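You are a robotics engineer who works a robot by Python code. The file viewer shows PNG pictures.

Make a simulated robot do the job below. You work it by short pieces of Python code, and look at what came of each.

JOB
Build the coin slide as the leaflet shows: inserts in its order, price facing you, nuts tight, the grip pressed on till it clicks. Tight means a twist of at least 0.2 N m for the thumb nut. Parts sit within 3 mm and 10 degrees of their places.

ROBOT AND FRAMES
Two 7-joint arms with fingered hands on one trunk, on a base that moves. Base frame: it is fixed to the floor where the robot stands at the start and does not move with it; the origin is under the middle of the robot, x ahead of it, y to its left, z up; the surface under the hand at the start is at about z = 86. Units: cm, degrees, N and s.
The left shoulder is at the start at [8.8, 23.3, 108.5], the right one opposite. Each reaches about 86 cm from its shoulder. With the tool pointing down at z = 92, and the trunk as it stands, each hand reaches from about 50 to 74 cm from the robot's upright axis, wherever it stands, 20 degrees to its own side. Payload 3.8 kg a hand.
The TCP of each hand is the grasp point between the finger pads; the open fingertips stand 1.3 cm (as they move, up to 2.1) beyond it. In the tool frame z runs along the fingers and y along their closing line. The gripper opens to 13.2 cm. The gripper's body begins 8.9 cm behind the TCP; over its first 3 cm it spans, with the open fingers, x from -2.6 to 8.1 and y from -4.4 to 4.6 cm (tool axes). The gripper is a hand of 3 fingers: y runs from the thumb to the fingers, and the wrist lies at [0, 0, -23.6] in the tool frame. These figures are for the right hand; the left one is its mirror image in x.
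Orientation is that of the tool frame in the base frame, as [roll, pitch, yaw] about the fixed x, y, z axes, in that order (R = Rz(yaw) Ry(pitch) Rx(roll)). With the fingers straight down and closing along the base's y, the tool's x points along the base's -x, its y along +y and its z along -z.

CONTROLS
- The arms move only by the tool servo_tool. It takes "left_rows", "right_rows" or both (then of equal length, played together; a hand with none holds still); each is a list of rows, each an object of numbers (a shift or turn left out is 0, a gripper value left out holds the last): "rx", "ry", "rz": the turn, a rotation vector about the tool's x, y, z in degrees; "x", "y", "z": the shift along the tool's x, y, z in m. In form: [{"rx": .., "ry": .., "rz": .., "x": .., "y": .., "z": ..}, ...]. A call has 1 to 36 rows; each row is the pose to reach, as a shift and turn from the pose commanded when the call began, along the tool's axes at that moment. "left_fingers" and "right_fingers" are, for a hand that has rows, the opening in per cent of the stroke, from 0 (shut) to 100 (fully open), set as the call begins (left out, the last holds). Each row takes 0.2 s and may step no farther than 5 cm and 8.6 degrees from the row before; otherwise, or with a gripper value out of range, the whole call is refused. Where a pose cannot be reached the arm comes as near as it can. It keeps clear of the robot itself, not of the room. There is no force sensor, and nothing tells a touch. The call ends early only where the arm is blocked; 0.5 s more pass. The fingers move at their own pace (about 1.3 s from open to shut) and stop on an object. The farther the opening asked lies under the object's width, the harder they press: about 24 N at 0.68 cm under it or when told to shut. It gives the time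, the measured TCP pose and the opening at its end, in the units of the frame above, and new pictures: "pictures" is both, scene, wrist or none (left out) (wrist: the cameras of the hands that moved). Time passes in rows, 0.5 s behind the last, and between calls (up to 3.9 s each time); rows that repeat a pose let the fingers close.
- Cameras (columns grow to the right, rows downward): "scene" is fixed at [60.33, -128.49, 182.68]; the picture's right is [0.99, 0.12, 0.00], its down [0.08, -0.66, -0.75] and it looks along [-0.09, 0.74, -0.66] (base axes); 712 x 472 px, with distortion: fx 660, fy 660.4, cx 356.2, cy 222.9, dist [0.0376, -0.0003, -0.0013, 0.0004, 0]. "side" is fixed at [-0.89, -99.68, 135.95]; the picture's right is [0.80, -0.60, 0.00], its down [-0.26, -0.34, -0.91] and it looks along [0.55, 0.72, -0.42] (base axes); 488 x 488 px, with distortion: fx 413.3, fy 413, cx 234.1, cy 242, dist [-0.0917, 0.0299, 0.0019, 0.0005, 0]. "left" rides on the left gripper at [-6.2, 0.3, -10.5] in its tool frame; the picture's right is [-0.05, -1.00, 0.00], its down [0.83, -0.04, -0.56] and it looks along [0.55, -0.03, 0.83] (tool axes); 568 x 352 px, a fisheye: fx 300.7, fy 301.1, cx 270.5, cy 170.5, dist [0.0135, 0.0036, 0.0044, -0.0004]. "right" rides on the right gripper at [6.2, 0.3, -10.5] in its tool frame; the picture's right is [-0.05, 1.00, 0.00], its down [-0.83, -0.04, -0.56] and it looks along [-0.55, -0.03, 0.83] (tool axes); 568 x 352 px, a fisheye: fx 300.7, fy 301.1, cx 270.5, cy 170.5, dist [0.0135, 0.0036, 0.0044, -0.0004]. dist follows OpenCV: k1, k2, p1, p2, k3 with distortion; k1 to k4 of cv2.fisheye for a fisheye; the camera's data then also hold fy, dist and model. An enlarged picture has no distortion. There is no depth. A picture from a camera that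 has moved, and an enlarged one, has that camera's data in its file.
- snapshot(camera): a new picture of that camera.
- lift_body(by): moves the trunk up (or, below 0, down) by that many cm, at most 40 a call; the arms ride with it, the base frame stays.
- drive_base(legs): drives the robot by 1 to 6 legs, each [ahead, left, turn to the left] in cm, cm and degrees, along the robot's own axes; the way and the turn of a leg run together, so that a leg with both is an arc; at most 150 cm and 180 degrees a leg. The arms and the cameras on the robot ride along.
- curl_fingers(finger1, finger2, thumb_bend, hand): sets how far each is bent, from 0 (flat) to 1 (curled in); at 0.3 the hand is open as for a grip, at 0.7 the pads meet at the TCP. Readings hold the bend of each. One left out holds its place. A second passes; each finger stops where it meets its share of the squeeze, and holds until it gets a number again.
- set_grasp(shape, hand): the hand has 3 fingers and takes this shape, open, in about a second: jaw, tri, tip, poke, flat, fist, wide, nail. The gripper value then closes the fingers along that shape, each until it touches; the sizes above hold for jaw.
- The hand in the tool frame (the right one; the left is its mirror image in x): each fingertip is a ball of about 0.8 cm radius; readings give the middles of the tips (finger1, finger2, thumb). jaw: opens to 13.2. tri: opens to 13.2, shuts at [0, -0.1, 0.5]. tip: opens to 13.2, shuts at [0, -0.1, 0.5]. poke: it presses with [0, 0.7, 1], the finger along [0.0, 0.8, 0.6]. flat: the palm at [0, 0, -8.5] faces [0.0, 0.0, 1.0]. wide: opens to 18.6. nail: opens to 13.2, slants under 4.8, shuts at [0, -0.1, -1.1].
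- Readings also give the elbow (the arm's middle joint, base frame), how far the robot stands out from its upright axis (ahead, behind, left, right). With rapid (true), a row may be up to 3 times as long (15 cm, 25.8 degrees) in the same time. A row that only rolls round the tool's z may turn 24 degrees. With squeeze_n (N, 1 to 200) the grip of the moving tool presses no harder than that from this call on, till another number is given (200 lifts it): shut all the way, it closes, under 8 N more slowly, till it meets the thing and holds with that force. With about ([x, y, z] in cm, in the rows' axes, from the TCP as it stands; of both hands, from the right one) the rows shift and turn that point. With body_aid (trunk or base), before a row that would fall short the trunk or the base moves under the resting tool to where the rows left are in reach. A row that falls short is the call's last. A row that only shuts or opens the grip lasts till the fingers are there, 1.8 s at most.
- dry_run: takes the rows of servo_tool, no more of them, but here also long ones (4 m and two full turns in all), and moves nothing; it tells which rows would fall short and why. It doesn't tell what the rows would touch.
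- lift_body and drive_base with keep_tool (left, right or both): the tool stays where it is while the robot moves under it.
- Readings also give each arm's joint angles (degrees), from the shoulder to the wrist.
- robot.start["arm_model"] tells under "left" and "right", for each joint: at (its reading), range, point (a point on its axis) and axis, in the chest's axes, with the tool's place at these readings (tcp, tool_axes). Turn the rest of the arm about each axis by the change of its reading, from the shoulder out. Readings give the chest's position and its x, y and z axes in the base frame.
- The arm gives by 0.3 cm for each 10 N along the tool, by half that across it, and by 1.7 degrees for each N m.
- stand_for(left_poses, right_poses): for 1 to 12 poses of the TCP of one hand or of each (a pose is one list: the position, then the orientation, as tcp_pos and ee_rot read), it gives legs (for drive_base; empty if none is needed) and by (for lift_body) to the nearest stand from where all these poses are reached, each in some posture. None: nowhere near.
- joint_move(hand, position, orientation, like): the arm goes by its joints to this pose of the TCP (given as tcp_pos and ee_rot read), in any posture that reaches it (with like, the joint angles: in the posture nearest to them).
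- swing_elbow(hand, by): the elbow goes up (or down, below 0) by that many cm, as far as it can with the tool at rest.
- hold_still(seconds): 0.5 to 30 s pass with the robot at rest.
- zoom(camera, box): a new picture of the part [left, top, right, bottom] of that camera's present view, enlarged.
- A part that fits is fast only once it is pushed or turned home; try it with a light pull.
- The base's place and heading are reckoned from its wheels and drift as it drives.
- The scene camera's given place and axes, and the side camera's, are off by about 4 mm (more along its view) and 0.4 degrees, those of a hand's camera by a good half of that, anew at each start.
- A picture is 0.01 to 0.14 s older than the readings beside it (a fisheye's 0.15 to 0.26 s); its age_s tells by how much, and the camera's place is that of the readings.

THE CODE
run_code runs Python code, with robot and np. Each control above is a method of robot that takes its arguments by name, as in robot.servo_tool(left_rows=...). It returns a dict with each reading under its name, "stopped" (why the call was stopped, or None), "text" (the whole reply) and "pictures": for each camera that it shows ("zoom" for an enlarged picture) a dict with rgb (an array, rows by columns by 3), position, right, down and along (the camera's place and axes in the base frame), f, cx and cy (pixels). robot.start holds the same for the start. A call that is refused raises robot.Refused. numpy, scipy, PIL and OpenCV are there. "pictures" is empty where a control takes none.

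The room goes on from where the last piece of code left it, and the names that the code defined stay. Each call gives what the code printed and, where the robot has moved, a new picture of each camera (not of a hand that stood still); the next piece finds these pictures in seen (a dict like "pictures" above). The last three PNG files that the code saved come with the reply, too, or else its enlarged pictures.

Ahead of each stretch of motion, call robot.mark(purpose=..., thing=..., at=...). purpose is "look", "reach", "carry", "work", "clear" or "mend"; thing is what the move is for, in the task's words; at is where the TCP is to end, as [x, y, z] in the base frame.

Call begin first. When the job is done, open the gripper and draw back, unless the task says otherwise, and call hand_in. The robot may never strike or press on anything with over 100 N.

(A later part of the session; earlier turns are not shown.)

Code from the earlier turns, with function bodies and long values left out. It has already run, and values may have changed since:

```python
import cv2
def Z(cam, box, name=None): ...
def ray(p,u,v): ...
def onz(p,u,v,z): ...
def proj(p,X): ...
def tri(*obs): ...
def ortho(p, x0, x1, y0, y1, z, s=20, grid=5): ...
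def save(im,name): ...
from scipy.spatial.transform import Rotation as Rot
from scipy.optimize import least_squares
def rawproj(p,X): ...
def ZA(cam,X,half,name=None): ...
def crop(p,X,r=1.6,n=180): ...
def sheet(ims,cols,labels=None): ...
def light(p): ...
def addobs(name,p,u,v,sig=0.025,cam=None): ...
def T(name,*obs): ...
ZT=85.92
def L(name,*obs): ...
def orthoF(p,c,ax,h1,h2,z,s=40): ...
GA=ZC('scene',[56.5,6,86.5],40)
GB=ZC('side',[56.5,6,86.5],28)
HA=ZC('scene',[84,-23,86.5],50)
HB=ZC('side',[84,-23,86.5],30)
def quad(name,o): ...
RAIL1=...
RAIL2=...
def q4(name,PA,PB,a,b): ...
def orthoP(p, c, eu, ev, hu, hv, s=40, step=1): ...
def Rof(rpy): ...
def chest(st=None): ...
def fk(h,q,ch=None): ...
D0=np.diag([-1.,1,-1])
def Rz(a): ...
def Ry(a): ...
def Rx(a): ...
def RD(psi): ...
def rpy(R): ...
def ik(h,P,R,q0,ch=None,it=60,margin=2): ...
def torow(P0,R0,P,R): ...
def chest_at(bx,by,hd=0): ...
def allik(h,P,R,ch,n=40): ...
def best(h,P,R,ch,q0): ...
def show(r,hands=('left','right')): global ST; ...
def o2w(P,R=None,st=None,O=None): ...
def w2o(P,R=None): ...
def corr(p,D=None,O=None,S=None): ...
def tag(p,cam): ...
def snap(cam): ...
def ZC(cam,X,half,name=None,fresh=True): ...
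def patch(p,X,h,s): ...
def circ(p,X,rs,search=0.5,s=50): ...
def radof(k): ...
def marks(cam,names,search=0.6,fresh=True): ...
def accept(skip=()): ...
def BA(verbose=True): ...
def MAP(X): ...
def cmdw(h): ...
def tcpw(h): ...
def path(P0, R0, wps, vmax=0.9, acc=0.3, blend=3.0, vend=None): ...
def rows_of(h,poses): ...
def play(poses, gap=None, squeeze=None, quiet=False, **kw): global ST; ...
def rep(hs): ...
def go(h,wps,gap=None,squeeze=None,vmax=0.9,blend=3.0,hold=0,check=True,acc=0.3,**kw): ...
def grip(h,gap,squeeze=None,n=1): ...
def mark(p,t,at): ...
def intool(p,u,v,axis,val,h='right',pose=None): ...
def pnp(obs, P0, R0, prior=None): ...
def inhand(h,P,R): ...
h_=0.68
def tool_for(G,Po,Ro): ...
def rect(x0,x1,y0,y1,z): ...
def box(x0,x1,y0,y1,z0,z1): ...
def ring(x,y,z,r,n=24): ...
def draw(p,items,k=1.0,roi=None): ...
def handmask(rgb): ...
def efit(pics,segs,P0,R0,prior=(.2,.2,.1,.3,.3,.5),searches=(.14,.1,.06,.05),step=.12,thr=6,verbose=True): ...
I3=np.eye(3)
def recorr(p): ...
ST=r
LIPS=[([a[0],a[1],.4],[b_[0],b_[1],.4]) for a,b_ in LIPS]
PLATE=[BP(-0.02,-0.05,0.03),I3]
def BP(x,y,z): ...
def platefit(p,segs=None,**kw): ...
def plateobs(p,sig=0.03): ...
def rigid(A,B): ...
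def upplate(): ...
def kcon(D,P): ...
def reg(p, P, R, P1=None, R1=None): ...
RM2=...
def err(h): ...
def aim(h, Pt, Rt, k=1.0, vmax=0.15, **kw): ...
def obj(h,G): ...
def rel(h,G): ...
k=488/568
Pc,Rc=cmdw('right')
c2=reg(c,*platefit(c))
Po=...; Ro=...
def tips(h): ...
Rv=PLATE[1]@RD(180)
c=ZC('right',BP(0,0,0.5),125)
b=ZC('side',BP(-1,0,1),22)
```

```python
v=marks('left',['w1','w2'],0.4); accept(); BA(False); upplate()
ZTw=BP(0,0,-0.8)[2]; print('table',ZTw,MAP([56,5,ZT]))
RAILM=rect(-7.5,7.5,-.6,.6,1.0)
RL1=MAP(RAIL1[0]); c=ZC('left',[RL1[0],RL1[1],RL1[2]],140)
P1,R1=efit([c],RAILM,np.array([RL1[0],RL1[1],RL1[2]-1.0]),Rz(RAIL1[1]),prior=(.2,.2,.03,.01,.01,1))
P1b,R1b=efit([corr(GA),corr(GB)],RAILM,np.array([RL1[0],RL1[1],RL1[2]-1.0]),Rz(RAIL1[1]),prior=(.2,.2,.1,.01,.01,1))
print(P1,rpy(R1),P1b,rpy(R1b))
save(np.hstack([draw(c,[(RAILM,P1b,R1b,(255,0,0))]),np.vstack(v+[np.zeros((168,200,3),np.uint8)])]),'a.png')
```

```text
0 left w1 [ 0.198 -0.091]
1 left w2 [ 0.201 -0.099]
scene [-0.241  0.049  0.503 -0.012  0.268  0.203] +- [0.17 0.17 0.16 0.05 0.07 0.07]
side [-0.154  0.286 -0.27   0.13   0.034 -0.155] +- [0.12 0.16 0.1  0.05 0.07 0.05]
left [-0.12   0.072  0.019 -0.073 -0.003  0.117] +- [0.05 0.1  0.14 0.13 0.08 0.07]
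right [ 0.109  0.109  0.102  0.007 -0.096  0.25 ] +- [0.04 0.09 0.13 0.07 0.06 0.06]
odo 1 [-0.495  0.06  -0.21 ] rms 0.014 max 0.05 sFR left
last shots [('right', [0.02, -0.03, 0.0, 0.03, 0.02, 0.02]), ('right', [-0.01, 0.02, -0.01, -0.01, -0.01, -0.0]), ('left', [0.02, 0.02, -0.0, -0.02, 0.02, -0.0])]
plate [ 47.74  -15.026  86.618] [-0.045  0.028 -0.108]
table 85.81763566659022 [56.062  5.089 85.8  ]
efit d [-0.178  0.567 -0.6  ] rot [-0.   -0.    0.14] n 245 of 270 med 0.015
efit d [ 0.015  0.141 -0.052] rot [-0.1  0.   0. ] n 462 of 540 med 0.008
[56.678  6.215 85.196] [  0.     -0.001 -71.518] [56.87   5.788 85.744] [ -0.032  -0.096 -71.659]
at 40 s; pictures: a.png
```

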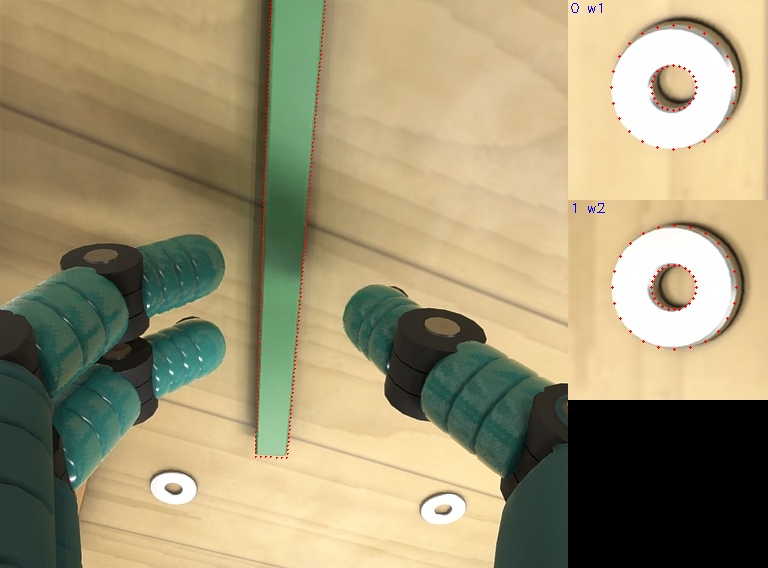

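```python
import inspect
def efit(pics,segs,P0,R0,prior=(.2,.2,.1,.3,.3,.5),searches=(.14,.1,.06,.05),step=.12,thr=6,verbose=True):
    M=[];Dv=[]
    for a,b in segs:
        a=np.array(a,float);b=np.array(b,float);L=np.linalg.norm(b-a);n=max(1,int(L/step))
        for t in (np.arange(n)+.5)/n: M.append(a+t*(b-a));Dv.append((b-a)/L)
    M=np.array(M);Dv=np.array(Dv); x=np.zeros(6); pre=[]
    for p in pics:
        f=cv2.GaussianBlur(p['rgb'].astype(np.float32),(0,0),1.0); pre.append((cv2.Sobel(f,cv2.CV_32F,1,0)/8,cv2.Sobel(f,cv2.CV_32F,0,1)/8,handmask(p['rgb'])))
    def pose(x): return P0+x[:3],Rot.from_rotvec(np.radians(x[3:])).as_matrix()@R0
    for sr in searches:
        P,R=pose(x); X=P+M@R.T; data=[]
        for p,(gx,gy,hm) in zip(pics,pre):
            uv=proj(p,X); tg=proj(p,X+0.01*Dv@R.T)-uv; tn=np.linalg.norm(tg,axis=1); tg/=tn[:,None]+1e-9; nr=np.stack([-tg[:,1],tg[:,0]],1)
            dep=(X-p['position'])@p['along']; sc=p['f']/np.maximum(dep,1); H,W=gx.shape[:2]
            ok=(uv[:,0]>4)&(uv[:,0]<W-5)&(uv[:,1]>4)&(uv[:,1]<H-5)&(dep>1)
            ok[ok]&=~hm[uv[ok,1].astype(int),uv[ok,0].astype(int)]
            if not ok.any(): continue
            o=np.linspace(-1,1,21)[None]*np.maximum(sr*sc[ok],2)[:,None]; U=(uv[ok,0,None]+o*nr[ok,0,None]).astype(np.float32); V=(uv[ok,1,None]+o*nr[ok,1,None]).astype(np.float32)
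            g=np.linalg.norm(cv2.remap(gx,U,V,cv2.INTER_LINEAR)*nr[ok,0,None,None]+cv2.remap(gy,U,V,cv2.INTER_LINEAR)*nr[ok,1,None,None],axis=2)
            j=g.argmax(1); i=np.arange(len(j)); good=(j>0)&(j<20)&(g[i,j]>thr); jj=np.clip(j,1,19)
            dj=0.5*(g[i,jj-1]-g[i,jj+1])/(g[i,jj-1]-2*g[i,jj]+g[i,jj+1]-1e-9); off=o[i,jj]+np.clip(dj,-1,1)*(o[:,1]-o[:,0])
            idx=np.where(ok)[0][good]; data.append((p,idx,uv[idx]+off[good,None]*nr[idx],nr[idx],sc[idx]))
        def res(x):
            P,R=pose(x); return np.concatenate([np.sum((proj(p,P+M[idx]@R.T)-q)*n,1)/s for p,idx,q,n,s in data])
        w0=np.sqrt(step/1.5)/0.03
        def f(x):
            r=res(x); c_=max(0.03,sr/3); r=np.sign(r)*c_*np.sqrt(np.log1p((r/c_)**2)); return np.concatenate([r*w0,x/np.array(prior)])
        x=least_squares(f,x).x
    r=res(x)
    if verbose: print('efit d',x[:3].round(3),'rot',x[3:].round(2),'n',len(r),'of',len(M)*len(pics),'med',np.median(np.abs(r)).round(3))
    return pose(x)
RL1=np.array([56.86,5.72,ZTw]); RL1y=-71.65; Rl=RD(RL1y)
e,Q=err('left')
pl=path(*cmdw('left'),[(RL1+[0,0,1.5]-Rl@[0,-0.08,0]-e*[.5,.5,0],Rl)],vmax=0.15)
Pc,Rc=cmdw('right')
pr=path(Pc,Rc,[(Pc+[0,0.4,1.5],Rc),(Pc+[0.5,0.4,10.3],Rc),([68,-23.3,97],RD(235))])
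print(len(pr),robot.dry_run(right_rows=rows_of('right',pr))['text'])
mark('reach','green rails',RL1+[0,0,1.5])
play({'right':pr,'left':pl},{'right':7})
grip('left',0,squeeze=6)
a=ZC('scene',RL1+[0,0,1.5],30); b=ZC('side',BP(0,0,0),30)
save(np.hstack([a['rgb'],draw(b,[(RM2,BP(0,0,0),PLATE[1],(0,0,255))])[:475]]),'a.png')
```

```text
13 every row is in reach
right fingertips at the last pose, as now bent (base frame): [[70.8, -23.4, 98.0], [69.4, -25.4, 98.0], [66.8, -22.1, 98.2]]
t 43.4 right tcp [ 68.21 -23.21  97.05] err [0.21 0.09 0.05] [-0.1  0.1  0.1] gap 6.99 tips [[1.2, 4.31, 0.36], [-1.2, 4.32, 0.42], [0.0, -4.39, 0.28]] q [120, 67, -73, 88, -77, 98, -86]
t 43.4 left tcp [56.94  5.6  87.49] err [ 0.01 -0.08  0.17] [-0.  0.  0.] gap 3.08 tips [[-1.2, 2.23, 0.46], [1.18, 2.26, 0.49], [0.07, -2.43, 0.39]] q [110, 54, -70, 103, -86, 92, -97]
t 44.1 left tcp [56.92  5.59 87.54] err [-0.01 -0.09  0.22] [-0.   0.1  0. ] gap 1.5 tips [[-1.22, 1.73, 0.48], [1.26, 1.6, 0.5], [-0.11, -1.74, 0.46]] q [110, 54, -70, 103, -86, 92, -97]
at 44 s; pictures: scene, right, left, side, a.png
```

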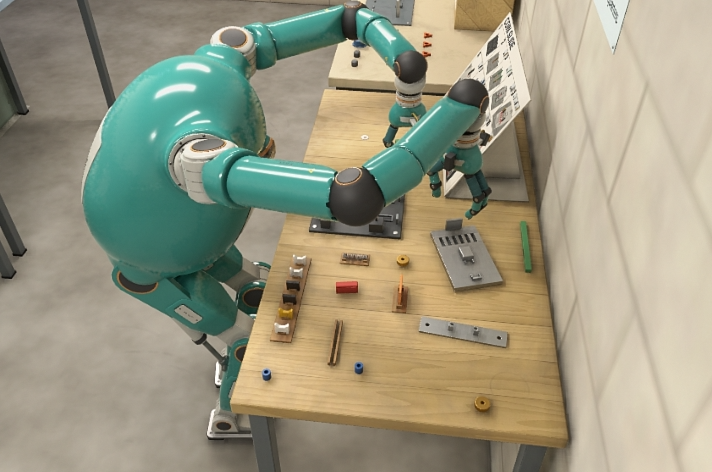

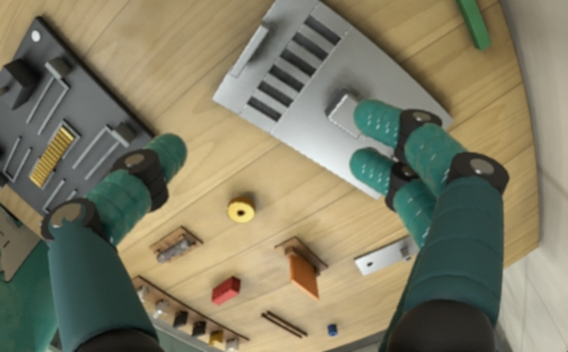

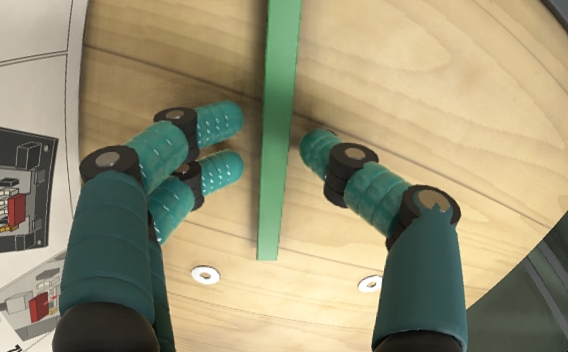

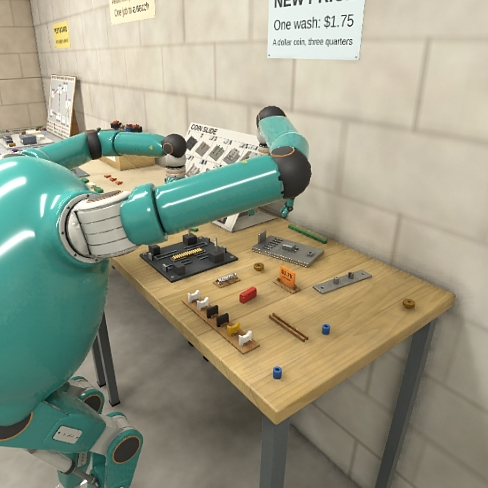

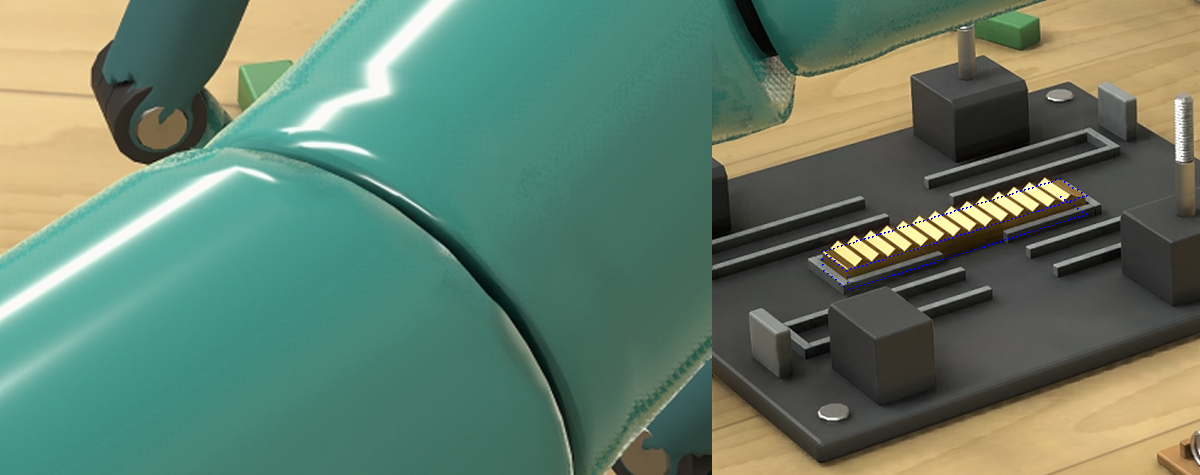

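```python
r=robot.set_grasp(shape='jaw',hand='right'); ST=r; rep(['left','right'])
c=ZC('left',RL1+[0,0,1],110,'a.png')
```

```text
t 45.0 left tcp [56.93  5.6  87.53] err [ 0.   -0.08  0.21] [-0.1  0.2  0. ] gap 0.74 tips [[-1.16, 1.23, 0.53], [1.23, 1.16, 0.55], [-0.02, -1.31, 0.31]] q [110, 54, -70, 103, -86, 93, -98]
t 45.0 right tcp [ 68.12 -23.3   97.19] err [0.12 0.   0.19] [-0.1  0.1  0.1] gap 13.2 tips [[1.2, 7.19, 0.56], [-1.23, 7.24, 0.46], [0.08, -7.25, 0.5]] q [120, 68, -73, 89, -77, 98, -86]
at 45 s; pictures: scene, right, left, side, a.png
```

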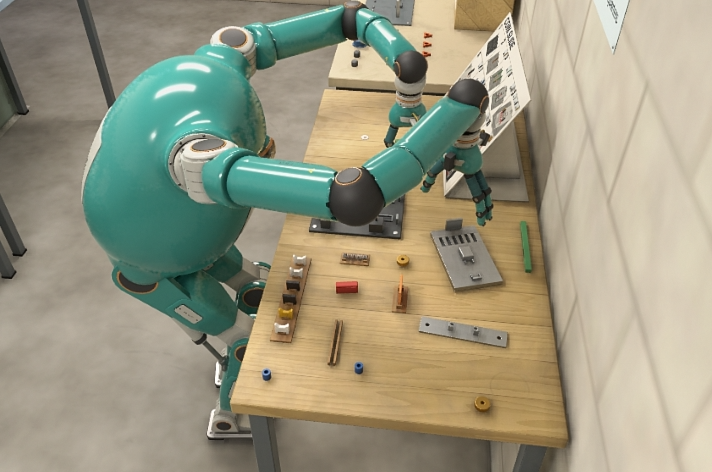

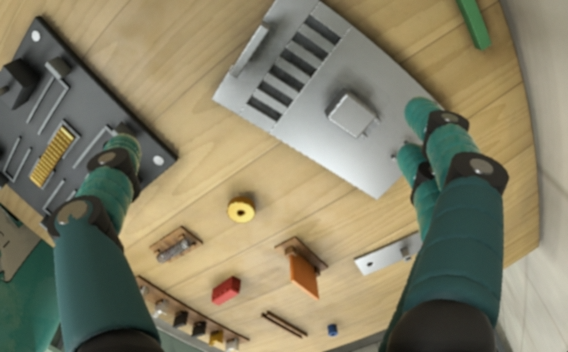

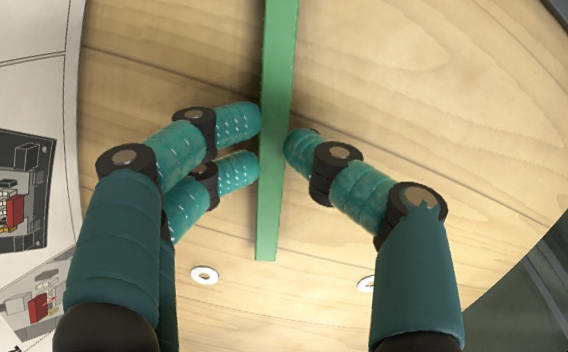

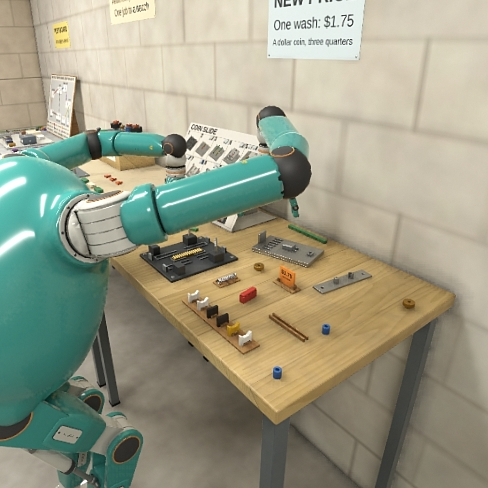

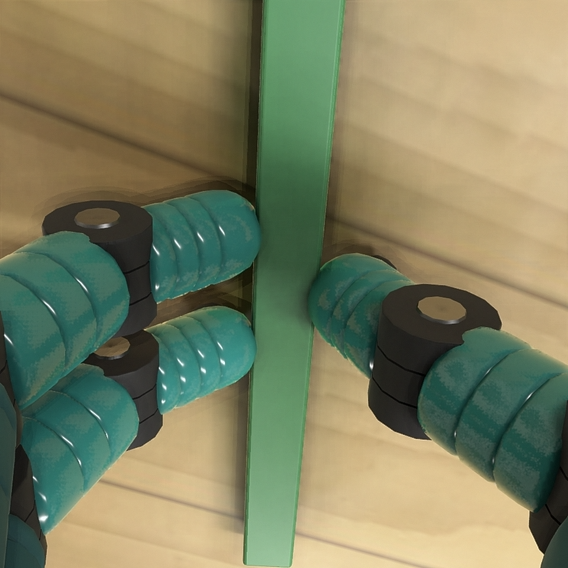

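```python
mark('carry','green rail',BP(0,3.2,1.7))
Pc,Rc=cmdw('left')
play({'left':[(Pc+[0,0,dz],Rc) for dz in (0.3,0.7,1.4,2.2,3.0,3.5)]})
c=ZC('left',tcpw('left')[0]-[0,0,1],150); 
Po,Ro=efit([c],rect(-7.47,7.47,-.57,.57,1.0),tcpw('left')[0]-[0,0,1.7],Rz(RL1y),prior=(.2,.2,.1,1,1,1),searches=(.2,.14,.1,.06))
save(draw(c,[(box(-7.5,7.5,-.6,.6,0,1),Po,Ro,(255,0,0))]),'a.png')
```

```text
t 46.6 left tcp [56.94  5.77 90.84] err [0.01 0.09 0.02] [-0.   0.1  0. ] gap 0.6 tips [[-1.22, 1.18, 0.62], [1.23, 1.24, 0.66], [-0.02, -1.31, 0.31]] q [113, 55, -68, 102, -83, 96, -98]
efit d [ 0.108 -0.048  0.09 ] rot [-0.16  0.09  0.36] n 201 of 266 med 0.024
at 47 s; pictures: scene, left, side, a.png
```

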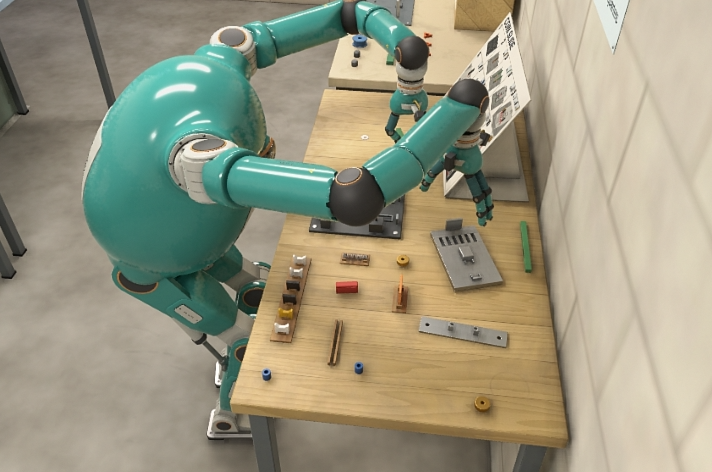

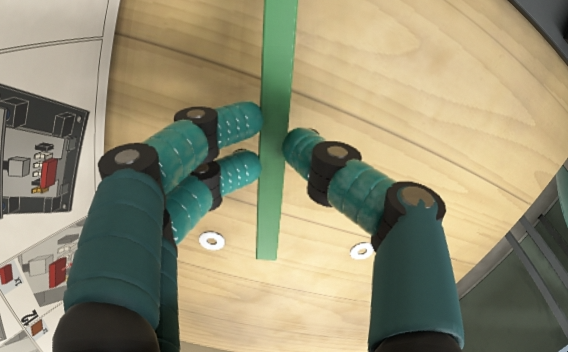

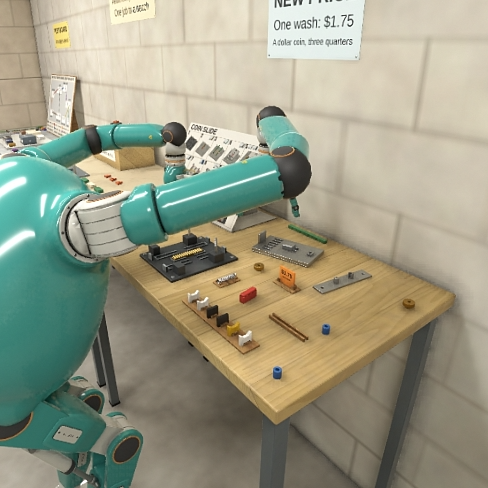

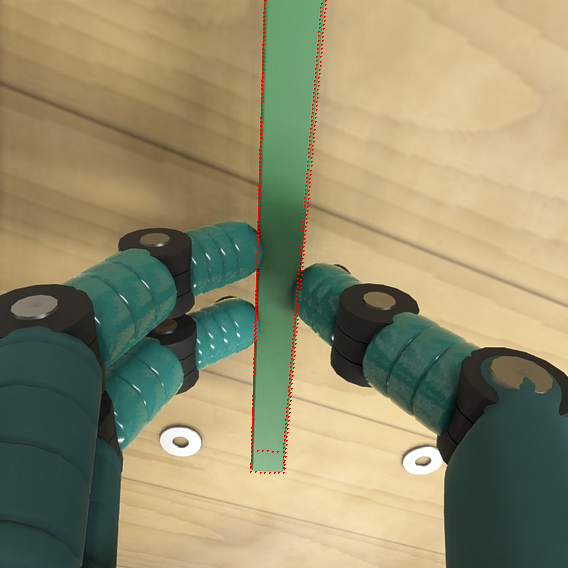

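```python
GL=inhand('left',Po,Ro); print(GL[0],rpy(GL[1]))
Pt,Rt=tool_for(GL,BP(0,3.2,1.6),PLATE[1]); Rt=Rz(rpy(Rt)[2]+180)@D0
Pc,Rc=cmdw('left')
pl=path(Pc,Rc,[(Pc+[-1,-1,6],Rc),(Pt+[0,1,7],Rt),(Pt,Rt,0.35)],vmax=0.9)
RL2=MAP(RAIL2[0]); print(RL2)
pr=path(*cmdw('right'),[([81.6,RL2[1],94],RD(270)),([81.6,RL2[1],90.3],RD(270))],vmax=0.4)
print(len(pl),len(pr)); print(robot.dry_run(right_rows=rows_of('right',pr+[pr[-1]]*(len(pl)-len(pr))),left_rows=rows_of('left',pl))['text'])
play({'left':pl+[pl[-1]],'right':pr},{'right':7.2})
c=ZC('left',BP(0,3.2,1),170); b=ZC('side',BP(0,3.2,1),36); a=ZC('scene',BP(0,3.2,1),50)
Po,Ro=obj('left',GL); RB3=box(-7.5,7.5,-.6,.6,0,1); platefit(c)
save(np.hstack([draw(b,[(RB3,Po,Ro,(0,0,255))],568/488),draw(c,[(LIPS,*PLATE,(255,0,0)),(RB3,Po,Ro,(0,0,255))])]),'a.png')
```

```text
[-0.079  0.09   1.609] [179.965   0.125 179.676]
[ 84.011 -23.202  86.753]
17 14
every row is in reach
left fingertips at the last pose, as now bent (base frame): [[49.3, -10.7, 89.2], [46.9, -10.7, 89.2], [48.1, -13.2, 89.4]]
right fingertips at the last pose, as now bent (base frame): [[89.4, -21.9, 89.8], [89.5, -24.3, 89.8], [74.5, -23.2, 89.9]]
t 50.7 left tcp [ 47.58 -11.9   89.85] err [-0.09  0.02  0.02] [-0.1 -0.1 -0.2] gap 0.6 tips [[-1.22, 1.18, 0.62], [1.23, 1.24, 0.66], [-0.02, -1.31, 0.31]] q [125, 32, -77, 107, -80, 87, 1]
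t 50.7 right tcp [ 81.5  -23.09  90.48] err [-0.1   0.12  0.18] [ 0.1 -0.7  0.2] gap 7.24 tips [[1.19, 4.32, 0.49], [-1.18, 4.37, 0.48], [-0.02, -4.48, 0.52]] q [116, 45, -76, 41, -86, 94, -149]
efit d [-0.064 -0.152  0.015] rot [0.06 0.02 0.11] n 695 of 1294 med 0.021
at 51 s; pictures: scene, right, left, side, a.png
```

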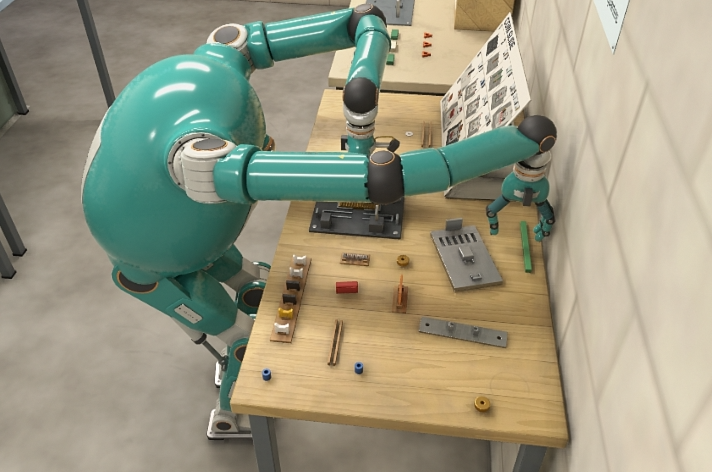

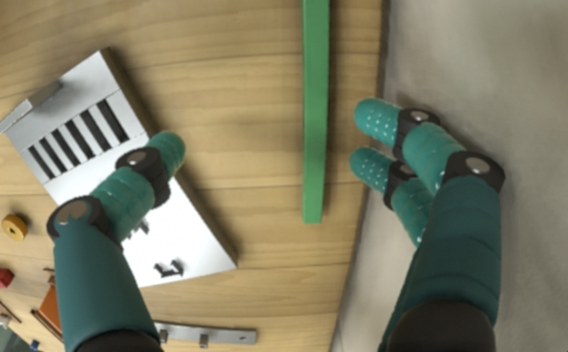

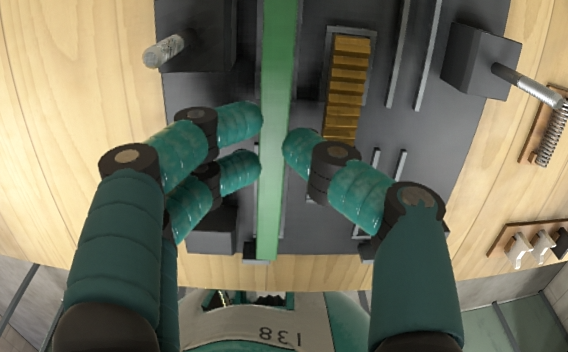

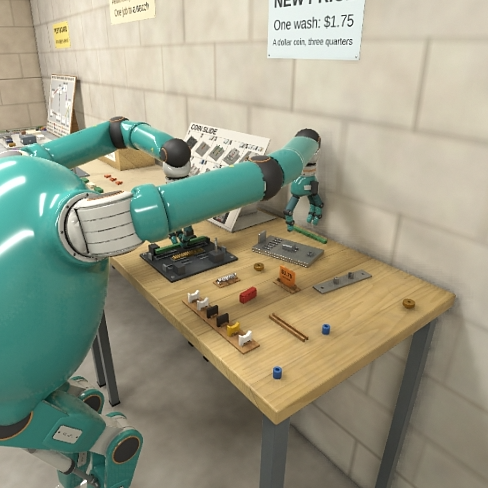

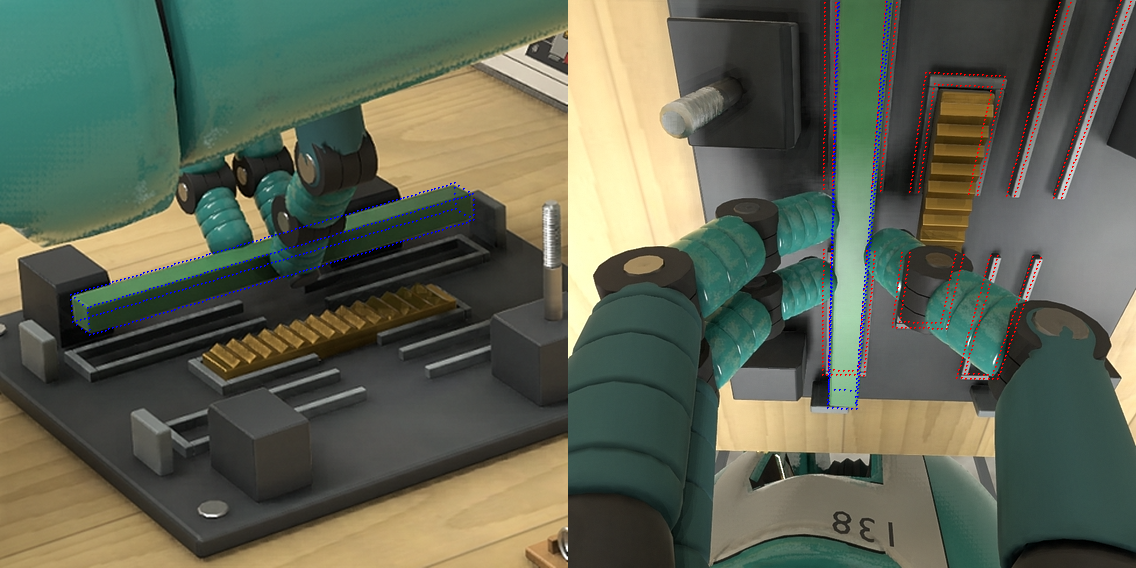

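```python
def corners(P,R,ms):
    for m in ms: print('  ',m,(PLATE[1].T@(P+R@np.array(m,float)-PLATE[0])).round(2))
c2=reg(c,*platefit(c))
RAILV=rect(-7.48,7.48,-.58,.58,1.0)+[([-7.5,-.6,0],[7.5,-.6,0]),([-7.5,-.6,0],[-7.5,.6,0]),([-7.5,-.6,0],[-7.5,-.6,1]),([-7.5,.6,0],[-7.5,.6,1]),([7.5,-.6,0],[7.5,-.6,1])]
b1=ZC('side',BP(-5.5,3.2,1.5),14); b2=ZC('side',BP(5.5,3.2,1.5),14)
Po,Ro=efit([c2,b1,b2],RAILV,Po+[0.05,0.12,0],Ro,prior=(.2,.2,.2,3,1,1),searches=(.14,.1,.06,.05),thr=2)
corners(Po,Ro,[[7.5,0,0],[-7.5,0,0]]); print(rpy(Ro))
save(np.hstack([draw(p,[(LIPS,*PLATE,(255,0,0)),(RAILV,Po,Ro,(0,0,255))]) for p in (b1,b2)]),'a.png')
```

```text
efit d [-0.064 -0.152  0.015] rot [0.06 0.02 0.11] n 695 of 1294 med 0.021
efit d [ 0.004 -0.074 -0.077] rot [-4.2  -0.1  -0.41] n 541 of 1275 med 0.016
   [7.5, 0, 0] [7.47 3.18 1.59]
   [-7.5, 0, 0] [-7.52  3.33  1.5 ]
[-4.338 -0.356 -0.678]
at 51 s; pictures: a.png
```

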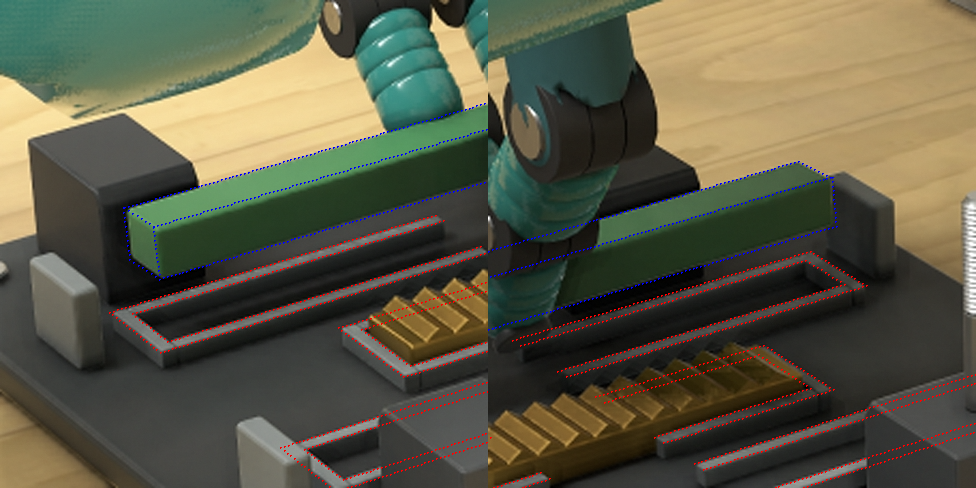

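```python
GL=inhand('left',Po,Ro); Rtar=PLATE[1]@Rx(-2.5)
aim('left',*tool_for(GL,BP(0,3.2,0.62),Rtar),hold=1); rel('left',GL)
def railcheck(h,G,y,show=True):
    c=ZC(h,BP(0,y,1),170); c2=reg(c,*platefit(c)); b1=ZC('side',BP(-5.5,y,1),14); b2=ZC('side',BP(5.5,y,1),14)
    Po,Ro=efit([c2,b1,b2],RAILV,*obj(h,G),prior=(.1,.1,.1,2,.5,.5),searches=(.12,.08,.06,.05),thr=2)
    corners(Po,Ro,[[7.5,0,0],[-7.5,0,0]]); print(rpy(PLATE[1].T@Ro))
    save(np.hstack([draw(p,[(RAILV,Po,Ro,(0,0,255))]) for p in (b1,b2)]),'a.png'); return inhand(h,Po,Ro)
GL=railcheck('left',GL,3.2)
```

```text
t 51.8 left tcp [ 47.7  -12.02  89.16] err [-0.    0.01  0.26] [-0.   0.   0.1] gap 0.6 tips [[-1.22, 1.18, 0.62], [1.23, 1.24, 0.66], [-0.02, -1.31, 0.31]] q [125, 30, -78, 105, -80, 88, 2]
  part rel [0.077 3.194 0.86 ] [-2.4  0.1  0.3]
efit d [-0.091 -0.049 -0.014] rot [ 0.07  0.18 -0.01] n 691 of 1294 med 0.021
efit d [-0.06  -0.107 -0.099] rot [ 0.42 -0.02  0.25] n 548 of 1275 med 0.01
   [7.5, 0, 0] [7.52 3.16 0.74]
   [-7.5, 0, 0] [-7.48  3.01  0.78]
[-2.022  0.127  0.568]
at 52 s; pictures: scene, left, side, a.png
```

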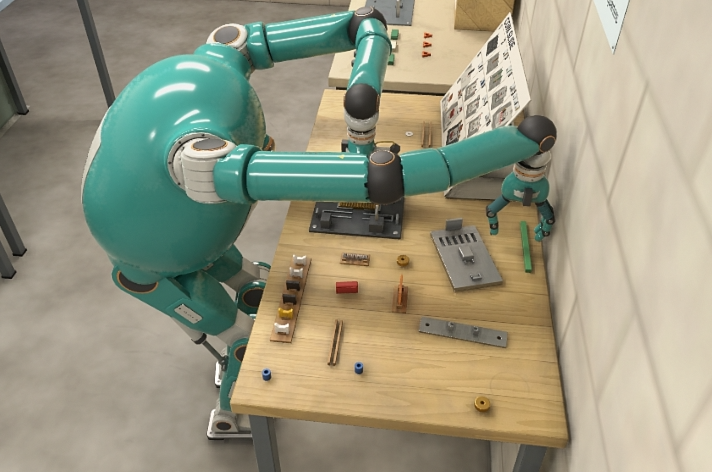

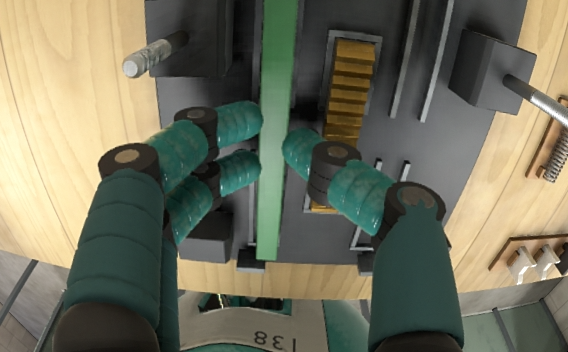

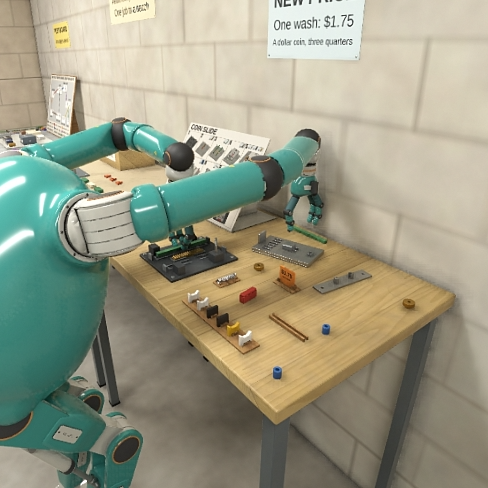

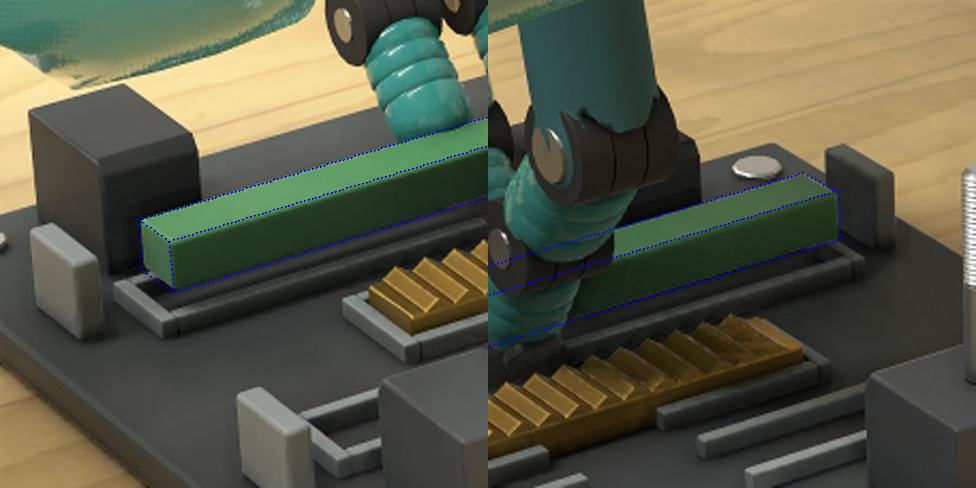

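```python
def nudge(h,d,rot=(0,0,0),about=None,hold=1,vmax=0.1,**kw):
    Pc,Rc=cmdw(h); Q=Rot.from_rotvec(np.radians(rot)).as_matrix(); c_=Pc if about is None else about+(Pc-tcpw(h)[0])
    return go(h,[(c_+Q@(Pc-c_)+np.array(d,float),Q@Rc)],vmax=vmax,check=False,hold=hold,**kw)
nudge('left',[-0.02,0.1,-0.22],(0,0,-0.45)); rel('left',GL)
GL=railcheck('left',GL,3.2)
```

```text
t 52.3 left tcp [ 47.73 -11.84  88.68] err [0.05 0.09 0.  ] [-0.  -0.1  0.1] gap 0.6 tips [[-1.22, 1.18, 0.62], [1.23, 1.24, 0.66], [-0.02, -1.31, 0.31]] q [125, 31, -78, 105, -80, 88, 2]
  part rel [0.052 3.267 0.28 ] [-2.   0.   0.1]
efit d [-0.053 -0.024 -0.282] rot [ 0.03  0.08 -0.25] n 728 of 1294 med 0.019
efit d [-0.028 -0.149  0.086] rot [-0.66 -0.05 -0.03] n 399 of 1275 med 0.011
   [7.5, 0, 0] [7.52 3.12 0.37]
   [-7.5, 0, 0] [-7.48  3.11  0.36]
[-2.687 -0.022  0.037]
at 52 s; pictures: scene, side, a.png
```

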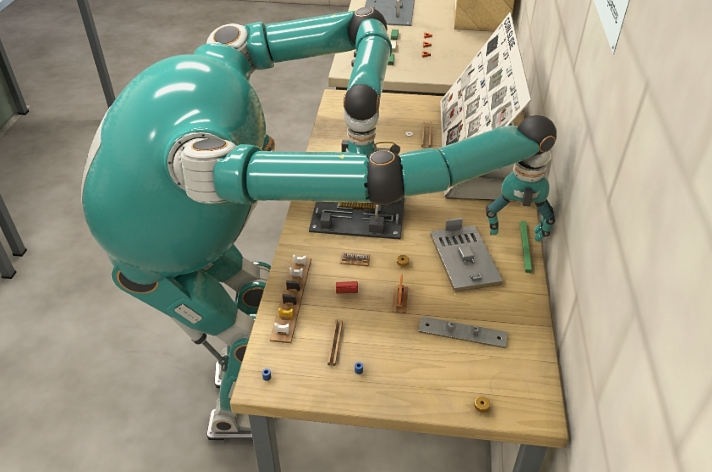

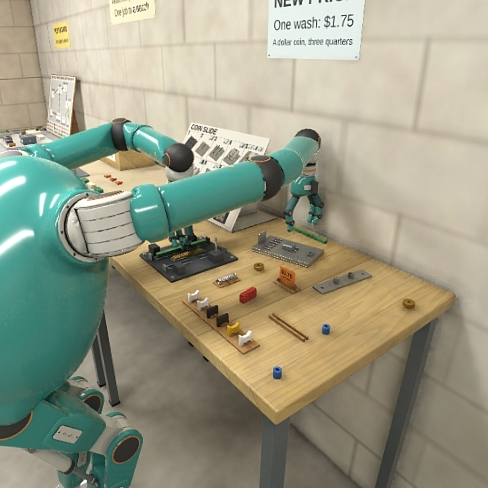

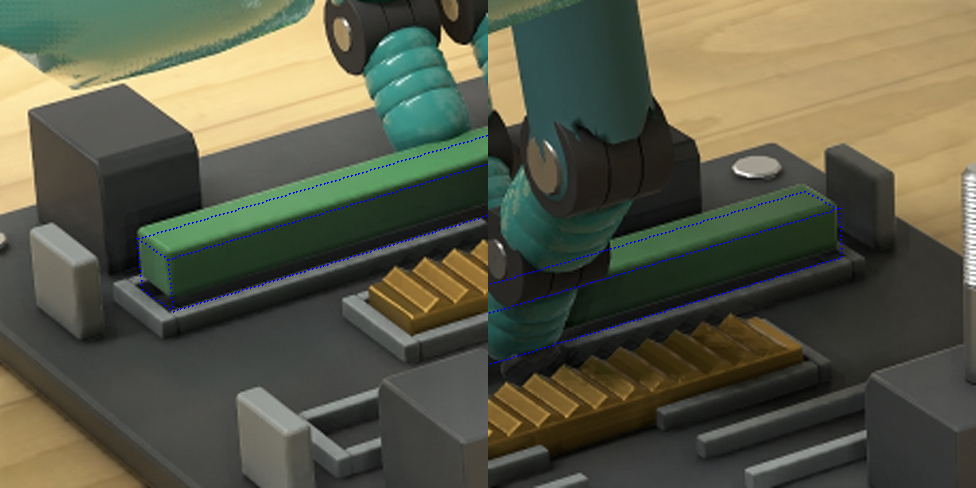

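```python
SHOTSIG=np.array([.1,.1,.1,.1,.1,.1])
def camR(p): return np.stack([p['right'],p['down'],p['along']],1)
def incam(p,P,R): C=camR(p); return C.T@(P-p['position']),C.T@R
def fromcam(p,Gc): C=camR(p); return p['position']+C@Gc[0],C@Gc[1]
Gc=incam(c2,Po,Ro)      # from the first hover picture
def railcheck(h,Gc,y):
    c=ZC(h,BP(0,y,1),170); c2=reg(c,*platefit(c,searches=(.3,.2,.14,.1,.06,.05))); b1=ZC('side',BP(-5.5,y,1),14); b2=ZC('side',BP(5.5,y,1),14)
    P0,R0=fromcam(c2,Gc); corners(P0,R0,[[7.5,0,0],[-7.5,0,0]])
    Po,Ro=efit([c2,b1,b2],RAILV,P0,R0,prior=(.1,.1,.1,2,.5,.5),searches=(.12,.08,.06,.05),thr=2)
    corners(Po,Ro,[[7.5,0,0],[-7.5,0,0]]); print(rpy(PLATE[1].T@Ro))
    save(np.hstack([draw(p,[(RAILV,Po,Ro,(0,0,255)),(LIPS,*PLATE,(255,0,0))]) for p in (b1,b2)]),'a.png'); return Po,Ro,c2
Po,Ro,c2=railcheck('left',Gc,3.2)
save(draw(c2,[(RAILV,Po,Ro,(0,0,255)),(LIPS,*PLATE,(255,0,0))],1.5),'b.png')
```

```text
efit d [-0.054 -0.024 -0.282] rot [ 0.02  0.09 -0.24] n 731 of 1294 med 0.019
   [7.5, 0, 0] [7.52 3.16 0.72]
   [-7.5, 0, 0] [-7.48  3.12  0.76]
efit d [-0.056 -0.015 -0.123] rot [0.27 0.54 0.01] n 504 of 1275 med 0.014
   [7.5, 0, 0] [7.46 3.14 0.53]
   [-7.5, 0, 0] [-7.54  3.11  0.7 ]
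[-2.089  0.668  0.131]
at 52 s; pictures: a.png, b.png
```

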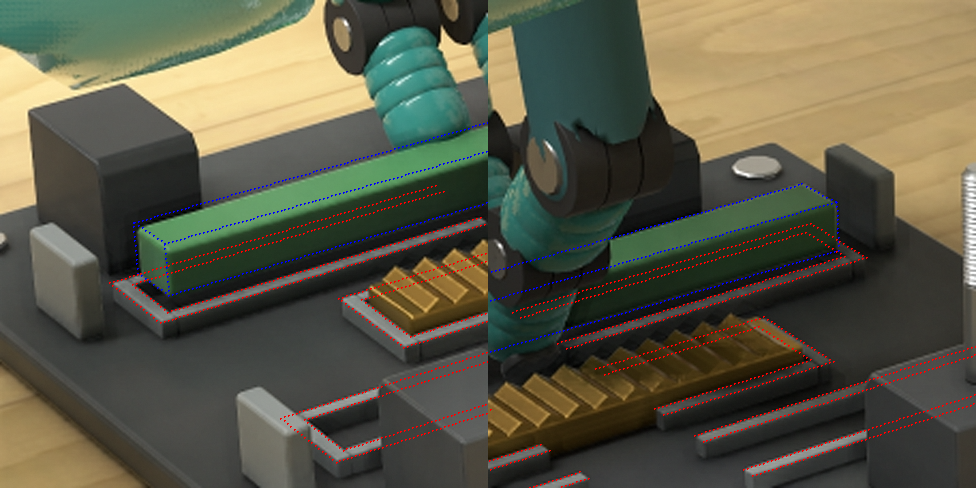

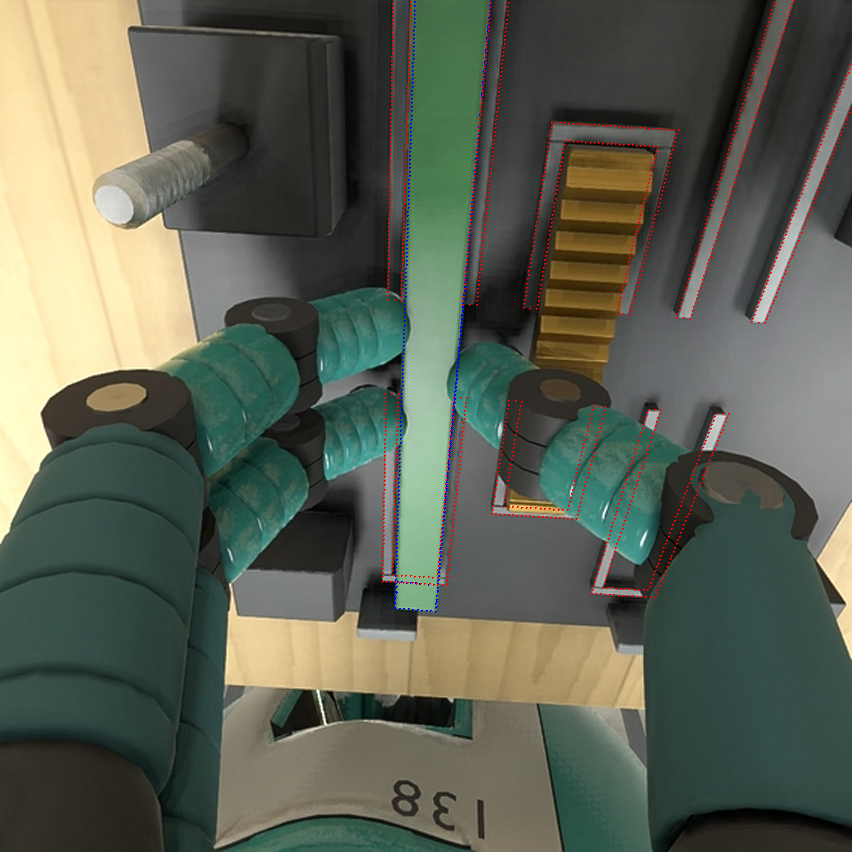

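```python
nudge('left',[0.02,0.015,-0.55],hold=2,vmax=0.06)
Po,Ro,c2=railcheck('left',Gc,3.2)
```

```text
t 53.4 left tcp [ 47.59 -11.82  88.34] err [-0.11  0.09  0.21] [ 0.1 -0.1  0.1] gap 0.62 tips [[-1.19, 1.21, 0.42], [1.23, 1.24, 0.66], [-0.02, -1.31, 0.31]] q [124, 30, -78, 106, -81, 87, 2]
efit d [ 0.072 -0.141  0.051] rot [-0.12  0.06  0.09] n 746 of 1294 med 0.023
   [7.5, 0, 0] [7.47 3.24 0.05]
   [-7.5, 0, 0] [-7.53  3.28  0.1 ]
efit d [-0.019 -0.029  0.002] rot [-0.26 -0.23 -0.06] n 513 of 1275 med 0.013
   [7.5, 0, 0] [7.45 3.21 0.08]
   [-7.5, 0, 0] [-7.55  3.26  0.07]
[-2.421 -0.047 -0.213]
at 53 s; pictures: scene, left, side, a.png
```

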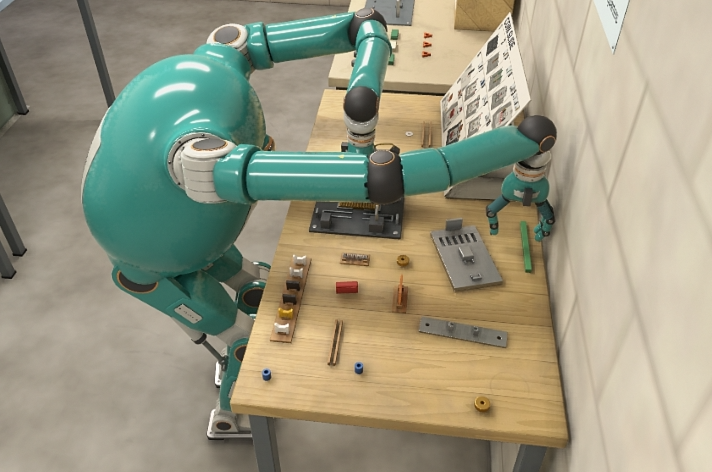

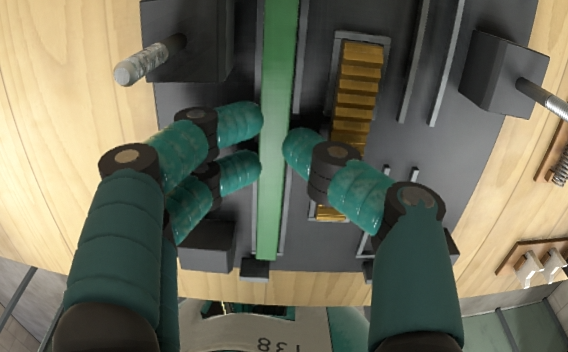

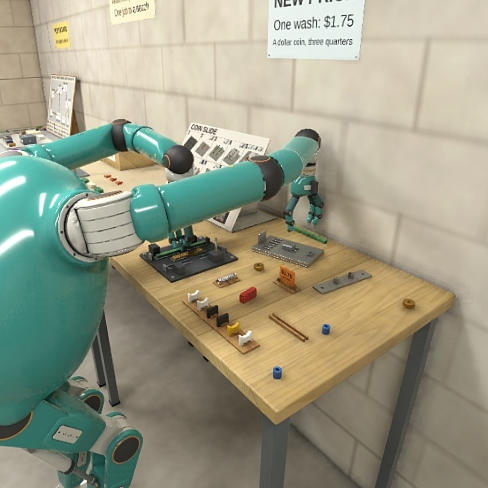

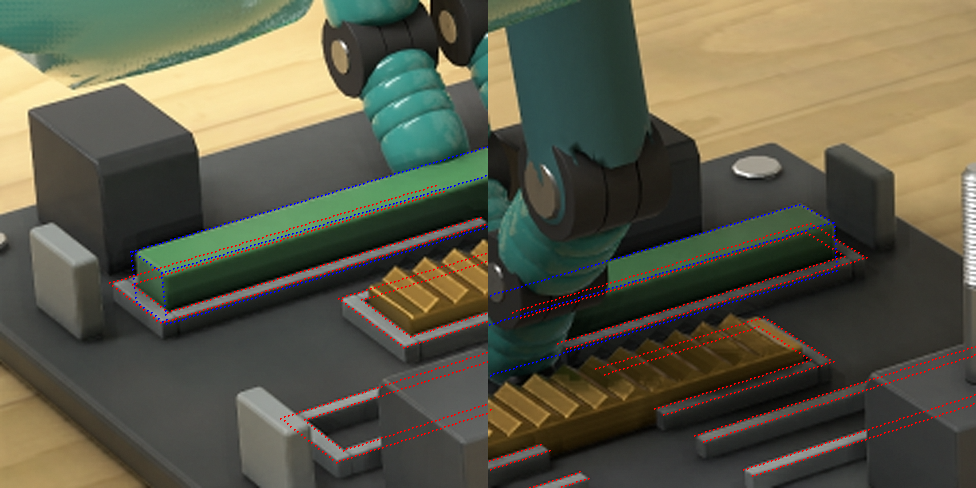

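```python
c=ZC('right',RL2,150)
RT=rect(-7.47,7.47,-.57,.57,1.0)
P2,R2=efit([corr(HA),corr(HB)],RT,np.array([RL2[0],RL2[1],ZTw]),Rz(-90.1),prior=(.2,.2,.05,.01,.01,1))
P3,R3=efit([c],RT,P2,R2,prior=(.3,.3,.02,.01,.01,1),searches=(.3,.2,.1,.06)); print(P2,rpy(R2),P3,rpy(R3))
mark('clear','green rail',[46,10,96])
grip('left',1.6,n=2)
Pc,Rc=cmdw('left')
pl=path(Pc,Rc,[(Pc+[0,0,9],Rc),([46,10,96.5],RD(90))],vmax=0.9)
pr=path(*cmdw('right'),[([81.65,P2[1],87.6],RD(270))],vmax=0.15)
print(robot.dry_run(left_rows=rows_of('left',pl))['text'])
mark('reach','green rail',[81.65,P2[1],87.6])
play({'left':pl,'right':pr})
a=ZC('scene',[82,-23,89],45,'a.png')
```

```text
efit d [ 0.006  0.012 -0.038] rot [-0.   -0.    0.07] n 528 of 532 med 0.015
efit d [0.002 0.109 0.003] rot [ 0.   -0.   -0.12] n 241 of 266 med 0.02
[ 84.016 -23.19   85.78 ] [  0.    -0.   -90.03] [ 84.019 -23.081  85.783] [  0.     -0.    -90.154]
t 54.9 left tcp [ 47.68 -11.81  88.25] err [-0.02  0.1   0.12] [-0.1 -0.2  0.1] gap 1.59 tips [[-1.19, 1.68, 0.62], [1.22, 1.73, 0.63], [-0.03, -1.71, 0.4]] q [124, 31, -78, 106, -81, 87, 2]
every row is in reach
left fingertips at the last pose, as now bent (base frame): [[44.7, 11.2, 95.9], [44.7, 8.8, 95.9], [48.1, 10.0, 96.1]]
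t 58.8 left tcp [45.75 10.   96.59] err [-0.25 -0.    0.09] [ 0.3 -0.1 -0.1] gap 1.5 tips [[-1.19, 1.68, 0.62], [1.22, 1.73, 0.63], [-0.03, -1.71, 0.4]] q [129, 74, -78, 126, -68, 89, 70]
t 58.8 right tcp [ 81.56 -23.1   87.65] err [-0.09  0.09  0.05] [ 0.2 -0.8  0.2] gap 7.28 tips [[1.19, 4.41, 0.47], [-1.19, 4.32, 0.51], [-0.02, -4.48, 0.52]] q [114, 45, -76, 42, -87, 91, -148]
at 59 s; pictures: scene, right, left, side, a.png
```

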